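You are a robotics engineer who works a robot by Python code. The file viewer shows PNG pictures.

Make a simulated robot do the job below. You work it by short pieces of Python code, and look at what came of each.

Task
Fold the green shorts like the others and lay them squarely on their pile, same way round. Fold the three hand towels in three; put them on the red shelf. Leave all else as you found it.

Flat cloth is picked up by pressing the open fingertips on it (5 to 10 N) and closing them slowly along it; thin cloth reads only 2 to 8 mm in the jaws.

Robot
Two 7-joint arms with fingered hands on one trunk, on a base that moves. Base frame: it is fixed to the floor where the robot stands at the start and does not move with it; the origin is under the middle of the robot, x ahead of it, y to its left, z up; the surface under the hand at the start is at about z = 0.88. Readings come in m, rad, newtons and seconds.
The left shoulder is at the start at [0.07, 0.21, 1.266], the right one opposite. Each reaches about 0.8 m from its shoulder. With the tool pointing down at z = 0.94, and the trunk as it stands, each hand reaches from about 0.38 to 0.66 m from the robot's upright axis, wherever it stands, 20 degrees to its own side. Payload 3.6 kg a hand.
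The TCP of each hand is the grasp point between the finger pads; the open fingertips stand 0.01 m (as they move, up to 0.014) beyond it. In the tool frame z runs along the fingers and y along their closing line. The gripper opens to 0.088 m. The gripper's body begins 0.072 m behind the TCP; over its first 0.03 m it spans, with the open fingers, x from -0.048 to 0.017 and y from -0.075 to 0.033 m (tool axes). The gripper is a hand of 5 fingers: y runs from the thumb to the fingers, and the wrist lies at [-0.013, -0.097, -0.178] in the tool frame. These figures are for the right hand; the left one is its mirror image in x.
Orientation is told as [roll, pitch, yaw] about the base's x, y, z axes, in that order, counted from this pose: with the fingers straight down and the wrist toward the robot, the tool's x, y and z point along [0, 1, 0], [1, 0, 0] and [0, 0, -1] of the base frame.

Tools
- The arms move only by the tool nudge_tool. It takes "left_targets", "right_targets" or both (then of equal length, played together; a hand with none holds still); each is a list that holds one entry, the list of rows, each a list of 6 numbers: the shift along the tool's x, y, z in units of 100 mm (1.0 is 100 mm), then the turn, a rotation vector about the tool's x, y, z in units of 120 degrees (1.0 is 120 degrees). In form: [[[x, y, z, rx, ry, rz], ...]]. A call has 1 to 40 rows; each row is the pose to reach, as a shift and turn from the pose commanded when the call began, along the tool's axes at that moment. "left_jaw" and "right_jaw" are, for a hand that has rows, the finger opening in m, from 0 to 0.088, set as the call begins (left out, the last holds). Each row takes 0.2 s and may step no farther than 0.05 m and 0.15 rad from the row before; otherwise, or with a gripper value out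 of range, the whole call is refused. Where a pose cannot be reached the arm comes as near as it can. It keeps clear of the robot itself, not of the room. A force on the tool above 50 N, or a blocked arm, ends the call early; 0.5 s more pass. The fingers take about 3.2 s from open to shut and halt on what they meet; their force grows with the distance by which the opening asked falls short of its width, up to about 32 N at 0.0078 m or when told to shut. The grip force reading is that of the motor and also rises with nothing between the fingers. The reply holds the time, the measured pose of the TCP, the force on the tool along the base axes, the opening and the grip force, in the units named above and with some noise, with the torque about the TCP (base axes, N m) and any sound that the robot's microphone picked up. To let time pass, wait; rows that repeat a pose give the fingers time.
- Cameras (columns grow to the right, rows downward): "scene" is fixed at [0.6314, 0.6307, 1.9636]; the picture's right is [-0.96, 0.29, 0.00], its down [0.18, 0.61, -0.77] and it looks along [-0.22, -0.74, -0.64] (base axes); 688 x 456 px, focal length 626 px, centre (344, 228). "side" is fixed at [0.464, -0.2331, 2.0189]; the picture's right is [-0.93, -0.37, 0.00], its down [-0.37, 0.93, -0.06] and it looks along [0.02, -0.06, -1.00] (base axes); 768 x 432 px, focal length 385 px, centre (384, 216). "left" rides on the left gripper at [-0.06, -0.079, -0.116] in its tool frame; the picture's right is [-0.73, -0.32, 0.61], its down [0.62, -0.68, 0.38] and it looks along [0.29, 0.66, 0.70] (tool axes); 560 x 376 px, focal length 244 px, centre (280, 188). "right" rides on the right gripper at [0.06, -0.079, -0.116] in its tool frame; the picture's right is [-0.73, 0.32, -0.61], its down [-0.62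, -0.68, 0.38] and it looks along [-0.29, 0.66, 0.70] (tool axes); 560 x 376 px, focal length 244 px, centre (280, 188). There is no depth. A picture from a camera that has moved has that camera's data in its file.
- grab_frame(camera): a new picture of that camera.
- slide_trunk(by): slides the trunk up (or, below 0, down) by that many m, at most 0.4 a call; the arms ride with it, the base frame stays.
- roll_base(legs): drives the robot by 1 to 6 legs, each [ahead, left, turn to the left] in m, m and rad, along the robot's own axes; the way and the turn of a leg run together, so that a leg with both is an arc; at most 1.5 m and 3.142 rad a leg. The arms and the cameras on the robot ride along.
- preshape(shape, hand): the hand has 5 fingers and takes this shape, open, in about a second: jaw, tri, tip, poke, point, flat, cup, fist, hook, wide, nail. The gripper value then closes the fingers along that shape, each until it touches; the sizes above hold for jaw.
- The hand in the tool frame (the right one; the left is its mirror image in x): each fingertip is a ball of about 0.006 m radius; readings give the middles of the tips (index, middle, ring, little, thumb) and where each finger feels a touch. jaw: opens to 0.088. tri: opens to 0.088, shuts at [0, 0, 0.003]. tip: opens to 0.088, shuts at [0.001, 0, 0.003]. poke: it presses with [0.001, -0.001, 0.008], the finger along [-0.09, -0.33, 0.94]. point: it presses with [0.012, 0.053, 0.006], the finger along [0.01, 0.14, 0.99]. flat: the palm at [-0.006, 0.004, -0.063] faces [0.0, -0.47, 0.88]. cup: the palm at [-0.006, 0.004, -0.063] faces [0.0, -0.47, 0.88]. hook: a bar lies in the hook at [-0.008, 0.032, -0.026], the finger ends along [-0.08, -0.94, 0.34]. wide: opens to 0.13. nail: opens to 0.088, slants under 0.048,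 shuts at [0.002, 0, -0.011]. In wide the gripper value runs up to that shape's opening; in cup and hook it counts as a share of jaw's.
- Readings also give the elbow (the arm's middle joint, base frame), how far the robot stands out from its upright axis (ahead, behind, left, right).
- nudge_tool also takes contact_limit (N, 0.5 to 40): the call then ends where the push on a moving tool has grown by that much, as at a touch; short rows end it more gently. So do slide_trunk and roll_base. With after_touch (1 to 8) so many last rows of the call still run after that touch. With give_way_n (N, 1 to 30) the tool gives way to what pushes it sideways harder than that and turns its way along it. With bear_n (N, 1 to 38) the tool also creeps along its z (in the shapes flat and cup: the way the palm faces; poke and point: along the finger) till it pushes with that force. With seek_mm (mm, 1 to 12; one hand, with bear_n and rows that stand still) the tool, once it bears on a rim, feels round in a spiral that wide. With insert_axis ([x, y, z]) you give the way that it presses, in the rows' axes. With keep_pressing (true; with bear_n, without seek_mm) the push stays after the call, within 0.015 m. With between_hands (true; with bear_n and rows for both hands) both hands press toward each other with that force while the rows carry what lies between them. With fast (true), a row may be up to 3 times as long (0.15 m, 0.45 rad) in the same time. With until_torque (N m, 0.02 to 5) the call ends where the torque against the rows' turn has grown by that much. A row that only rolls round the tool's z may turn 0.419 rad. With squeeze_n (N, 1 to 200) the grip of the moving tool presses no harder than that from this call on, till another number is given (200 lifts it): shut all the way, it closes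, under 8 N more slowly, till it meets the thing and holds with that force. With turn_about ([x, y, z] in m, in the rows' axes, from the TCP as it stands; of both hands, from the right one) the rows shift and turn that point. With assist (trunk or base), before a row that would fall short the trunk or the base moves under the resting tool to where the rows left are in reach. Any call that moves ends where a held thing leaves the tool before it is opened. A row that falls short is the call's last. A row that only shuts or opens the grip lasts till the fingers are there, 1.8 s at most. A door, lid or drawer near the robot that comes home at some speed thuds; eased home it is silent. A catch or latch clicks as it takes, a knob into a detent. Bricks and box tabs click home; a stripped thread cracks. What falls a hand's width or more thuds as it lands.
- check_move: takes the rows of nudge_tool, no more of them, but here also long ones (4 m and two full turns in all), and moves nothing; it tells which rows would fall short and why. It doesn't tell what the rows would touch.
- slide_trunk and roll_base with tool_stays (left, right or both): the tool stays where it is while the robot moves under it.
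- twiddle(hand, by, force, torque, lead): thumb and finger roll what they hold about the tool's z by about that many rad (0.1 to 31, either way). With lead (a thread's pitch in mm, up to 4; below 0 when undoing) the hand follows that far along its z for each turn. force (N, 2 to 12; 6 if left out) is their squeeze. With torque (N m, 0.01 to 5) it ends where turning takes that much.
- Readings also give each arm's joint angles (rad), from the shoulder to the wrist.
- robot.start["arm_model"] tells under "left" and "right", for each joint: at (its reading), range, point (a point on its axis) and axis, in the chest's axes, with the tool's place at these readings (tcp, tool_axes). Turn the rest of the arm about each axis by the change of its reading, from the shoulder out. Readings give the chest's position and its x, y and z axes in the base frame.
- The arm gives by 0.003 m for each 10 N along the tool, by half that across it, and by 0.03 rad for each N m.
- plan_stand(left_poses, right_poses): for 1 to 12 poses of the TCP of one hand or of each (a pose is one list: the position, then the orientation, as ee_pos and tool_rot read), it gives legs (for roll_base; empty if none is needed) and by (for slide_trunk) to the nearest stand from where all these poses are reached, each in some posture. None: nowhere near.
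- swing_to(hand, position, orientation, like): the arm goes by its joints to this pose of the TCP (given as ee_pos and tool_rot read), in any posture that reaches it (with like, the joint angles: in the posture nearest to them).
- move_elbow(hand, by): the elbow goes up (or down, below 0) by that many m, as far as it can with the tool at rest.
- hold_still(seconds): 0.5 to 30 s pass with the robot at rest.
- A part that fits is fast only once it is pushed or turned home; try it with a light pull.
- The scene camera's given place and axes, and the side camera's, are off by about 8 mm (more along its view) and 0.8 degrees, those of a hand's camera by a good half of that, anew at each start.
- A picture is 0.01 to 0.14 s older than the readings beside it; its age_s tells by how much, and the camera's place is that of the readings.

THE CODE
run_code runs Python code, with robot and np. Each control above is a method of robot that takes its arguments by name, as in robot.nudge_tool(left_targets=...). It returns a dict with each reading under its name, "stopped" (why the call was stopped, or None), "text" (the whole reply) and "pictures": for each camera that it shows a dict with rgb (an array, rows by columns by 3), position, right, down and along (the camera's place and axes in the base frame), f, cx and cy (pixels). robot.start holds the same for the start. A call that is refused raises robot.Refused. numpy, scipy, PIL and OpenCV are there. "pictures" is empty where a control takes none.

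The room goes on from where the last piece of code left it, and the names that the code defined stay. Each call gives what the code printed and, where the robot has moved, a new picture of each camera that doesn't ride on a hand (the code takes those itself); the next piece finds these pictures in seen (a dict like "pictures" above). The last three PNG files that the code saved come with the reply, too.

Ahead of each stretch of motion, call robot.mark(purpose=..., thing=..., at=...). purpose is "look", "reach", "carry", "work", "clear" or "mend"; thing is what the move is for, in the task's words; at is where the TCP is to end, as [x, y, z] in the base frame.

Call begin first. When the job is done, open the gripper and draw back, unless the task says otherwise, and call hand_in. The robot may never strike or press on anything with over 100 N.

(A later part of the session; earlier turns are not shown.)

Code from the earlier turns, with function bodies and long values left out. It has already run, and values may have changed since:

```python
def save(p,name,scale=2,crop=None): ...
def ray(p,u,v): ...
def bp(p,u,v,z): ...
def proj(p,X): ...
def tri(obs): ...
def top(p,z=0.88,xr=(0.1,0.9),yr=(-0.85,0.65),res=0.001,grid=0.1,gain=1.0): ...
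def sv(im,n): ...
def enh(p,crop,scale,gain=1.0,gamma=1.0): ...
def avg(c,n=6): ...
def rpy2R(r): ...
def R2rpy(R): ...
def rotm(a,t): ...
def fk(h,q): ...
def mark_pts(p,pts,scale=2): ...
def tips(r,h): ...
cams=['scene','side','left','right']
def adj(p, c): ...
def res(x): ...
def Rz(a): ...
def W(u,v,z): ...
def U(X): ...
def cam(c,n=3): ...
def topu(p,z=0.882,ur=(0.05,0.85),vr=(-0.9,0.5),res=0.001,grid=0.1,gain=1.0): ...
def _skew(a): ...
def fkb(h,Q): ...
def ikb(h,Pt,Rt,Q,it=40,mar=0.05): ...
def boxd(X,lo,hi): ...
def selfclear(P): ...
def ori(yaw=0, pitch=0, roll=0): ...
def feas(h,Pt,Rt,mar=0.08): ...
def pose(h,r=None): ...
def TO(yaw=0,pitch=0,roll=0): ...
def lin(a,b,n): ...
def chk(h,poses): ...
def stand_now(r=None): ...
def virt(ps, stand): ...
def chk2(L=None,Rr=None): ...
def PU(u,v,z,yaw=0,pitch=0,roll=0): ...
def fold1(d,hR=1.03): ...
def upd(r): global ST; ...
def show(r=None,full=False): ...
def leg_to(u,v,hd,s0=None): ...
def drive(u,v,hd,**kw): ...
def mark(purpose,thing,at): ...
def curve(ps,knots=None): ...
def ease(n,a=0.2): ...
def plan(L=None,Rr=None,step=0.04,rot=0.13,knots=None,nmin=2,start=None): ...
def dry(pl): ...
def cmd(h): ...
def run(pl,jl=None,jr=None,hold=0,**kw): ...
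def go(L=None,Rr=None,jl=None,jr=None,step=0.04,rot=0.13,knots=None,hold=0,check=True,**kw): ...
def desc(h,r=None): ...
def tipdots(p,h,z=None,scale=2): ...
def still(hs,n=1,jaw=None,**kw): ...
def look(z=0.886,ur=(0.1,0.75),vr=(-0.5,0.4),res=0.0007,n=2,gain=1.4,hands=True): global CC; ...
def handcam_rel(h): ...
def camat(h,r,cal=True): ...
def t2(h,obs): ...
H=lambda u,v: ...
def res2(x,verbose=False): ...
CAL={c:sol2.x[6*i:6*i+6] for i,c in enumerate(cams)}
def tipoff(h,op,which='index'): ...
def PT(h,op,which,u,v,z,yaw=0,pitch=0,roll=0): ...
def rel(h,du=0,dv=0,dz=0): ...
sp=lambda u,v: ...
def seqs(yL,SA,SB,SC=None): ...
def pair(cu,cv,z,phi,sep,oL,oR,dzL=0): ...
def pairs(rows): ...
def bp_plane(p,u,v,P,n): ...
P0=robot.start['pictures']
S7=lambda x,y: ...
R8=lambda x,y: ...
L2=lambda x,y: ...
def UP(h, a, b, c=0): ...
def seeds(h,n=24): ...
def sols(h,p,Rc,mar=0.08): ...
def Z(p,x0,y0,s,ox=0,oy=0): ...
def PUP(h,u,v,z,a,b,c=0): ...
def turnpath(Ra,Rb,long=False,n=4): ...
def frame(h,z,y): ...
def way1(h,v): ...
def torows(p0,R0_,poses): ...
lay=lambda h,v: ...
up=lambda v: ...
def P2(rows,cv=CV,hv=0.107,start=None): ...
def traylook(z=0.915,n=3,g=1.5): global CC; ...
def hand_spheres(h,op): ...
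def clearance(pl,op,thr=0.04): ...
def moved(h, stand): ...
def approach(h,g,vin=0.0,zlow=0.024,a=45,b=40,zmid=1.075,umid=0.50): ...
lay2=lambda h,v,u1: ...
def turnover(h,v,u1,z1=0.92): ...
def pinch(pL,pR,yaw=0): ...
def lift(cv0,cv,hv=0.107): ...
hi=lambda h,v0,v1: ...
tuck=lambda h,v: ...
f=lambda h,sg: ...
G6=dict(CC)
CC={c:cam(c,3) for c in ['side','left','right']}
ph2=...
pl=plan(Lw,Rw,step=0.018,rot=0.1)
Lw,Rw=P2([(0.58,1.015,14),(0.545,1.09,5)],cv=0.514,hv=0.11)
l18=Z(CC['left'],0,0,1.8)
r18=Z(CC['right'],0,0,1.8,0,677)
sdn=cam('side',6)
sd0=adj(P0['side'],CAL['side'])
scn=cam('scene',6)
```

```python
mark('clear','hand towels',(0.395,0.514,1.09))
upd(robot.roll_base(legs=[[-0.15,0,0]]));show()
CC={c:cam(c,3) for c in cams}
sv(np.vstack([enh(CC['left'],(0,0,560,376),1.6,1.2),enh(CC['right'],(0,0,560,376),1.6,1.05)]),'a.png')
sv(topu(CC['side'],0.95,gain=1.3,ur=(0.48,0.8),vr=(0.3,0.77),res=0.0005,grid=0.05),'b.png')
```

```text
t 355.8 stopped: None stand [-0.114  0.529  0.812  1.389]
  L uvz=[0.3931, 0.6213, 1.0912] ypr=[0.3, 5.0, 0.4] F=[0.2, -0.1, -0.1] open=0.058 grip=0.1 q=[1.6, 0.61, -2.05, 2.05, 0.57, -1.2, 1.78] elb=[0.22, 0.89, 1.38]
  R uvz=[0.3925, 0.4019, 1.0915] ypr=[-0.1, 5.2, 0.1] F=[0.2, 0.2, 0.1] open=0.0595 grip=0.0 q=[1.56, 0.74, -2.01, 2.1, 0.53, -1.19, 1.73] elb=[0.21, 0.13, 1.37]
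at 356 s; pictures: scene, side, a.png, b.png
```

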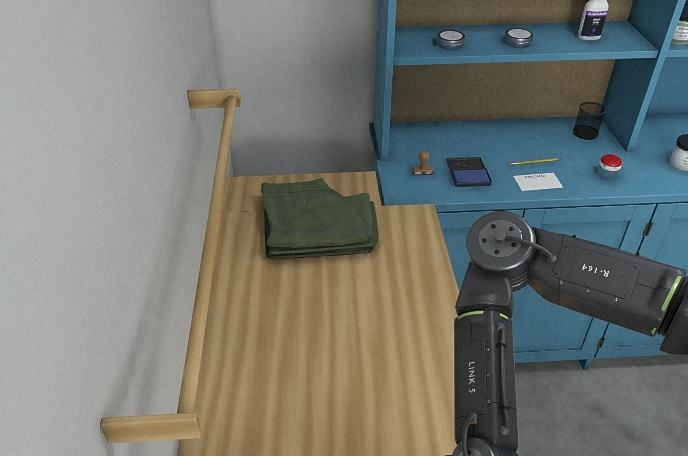

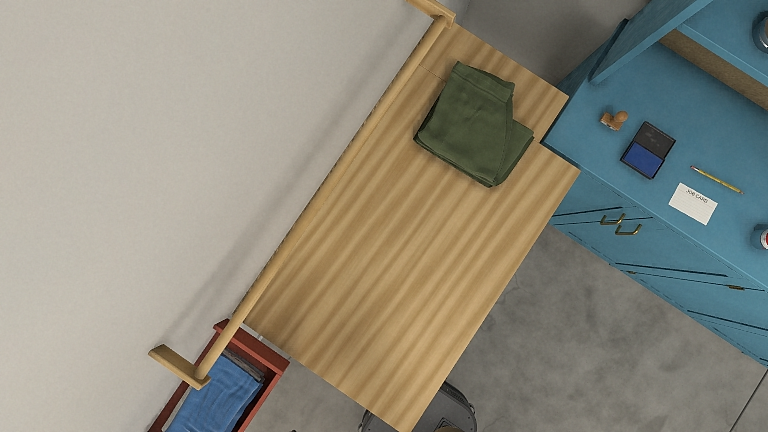

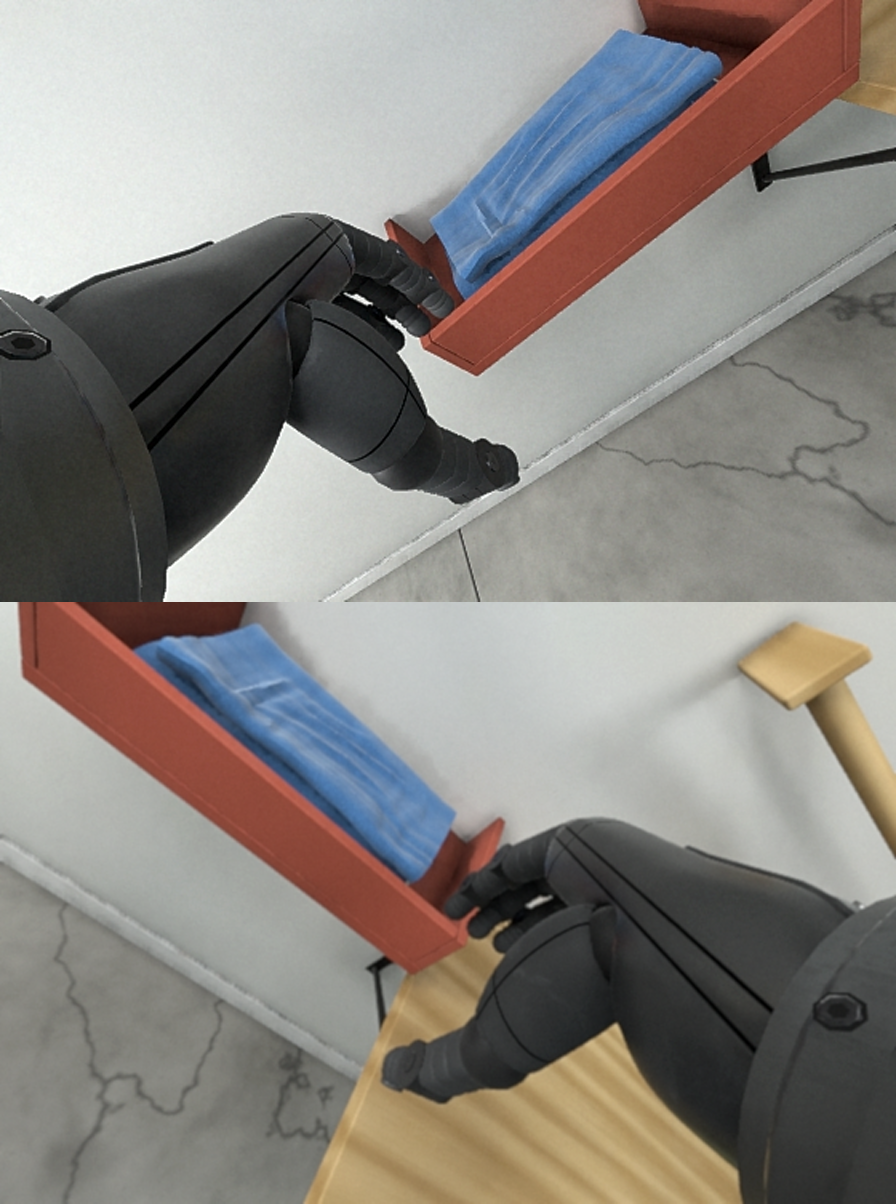

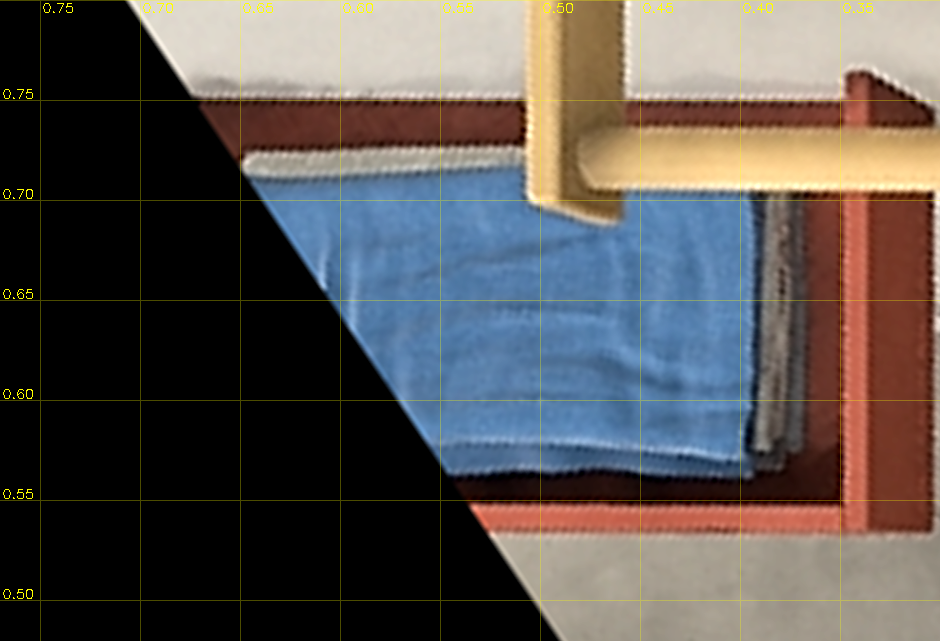

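Request:
hand_in()

```text
Handed in.
```

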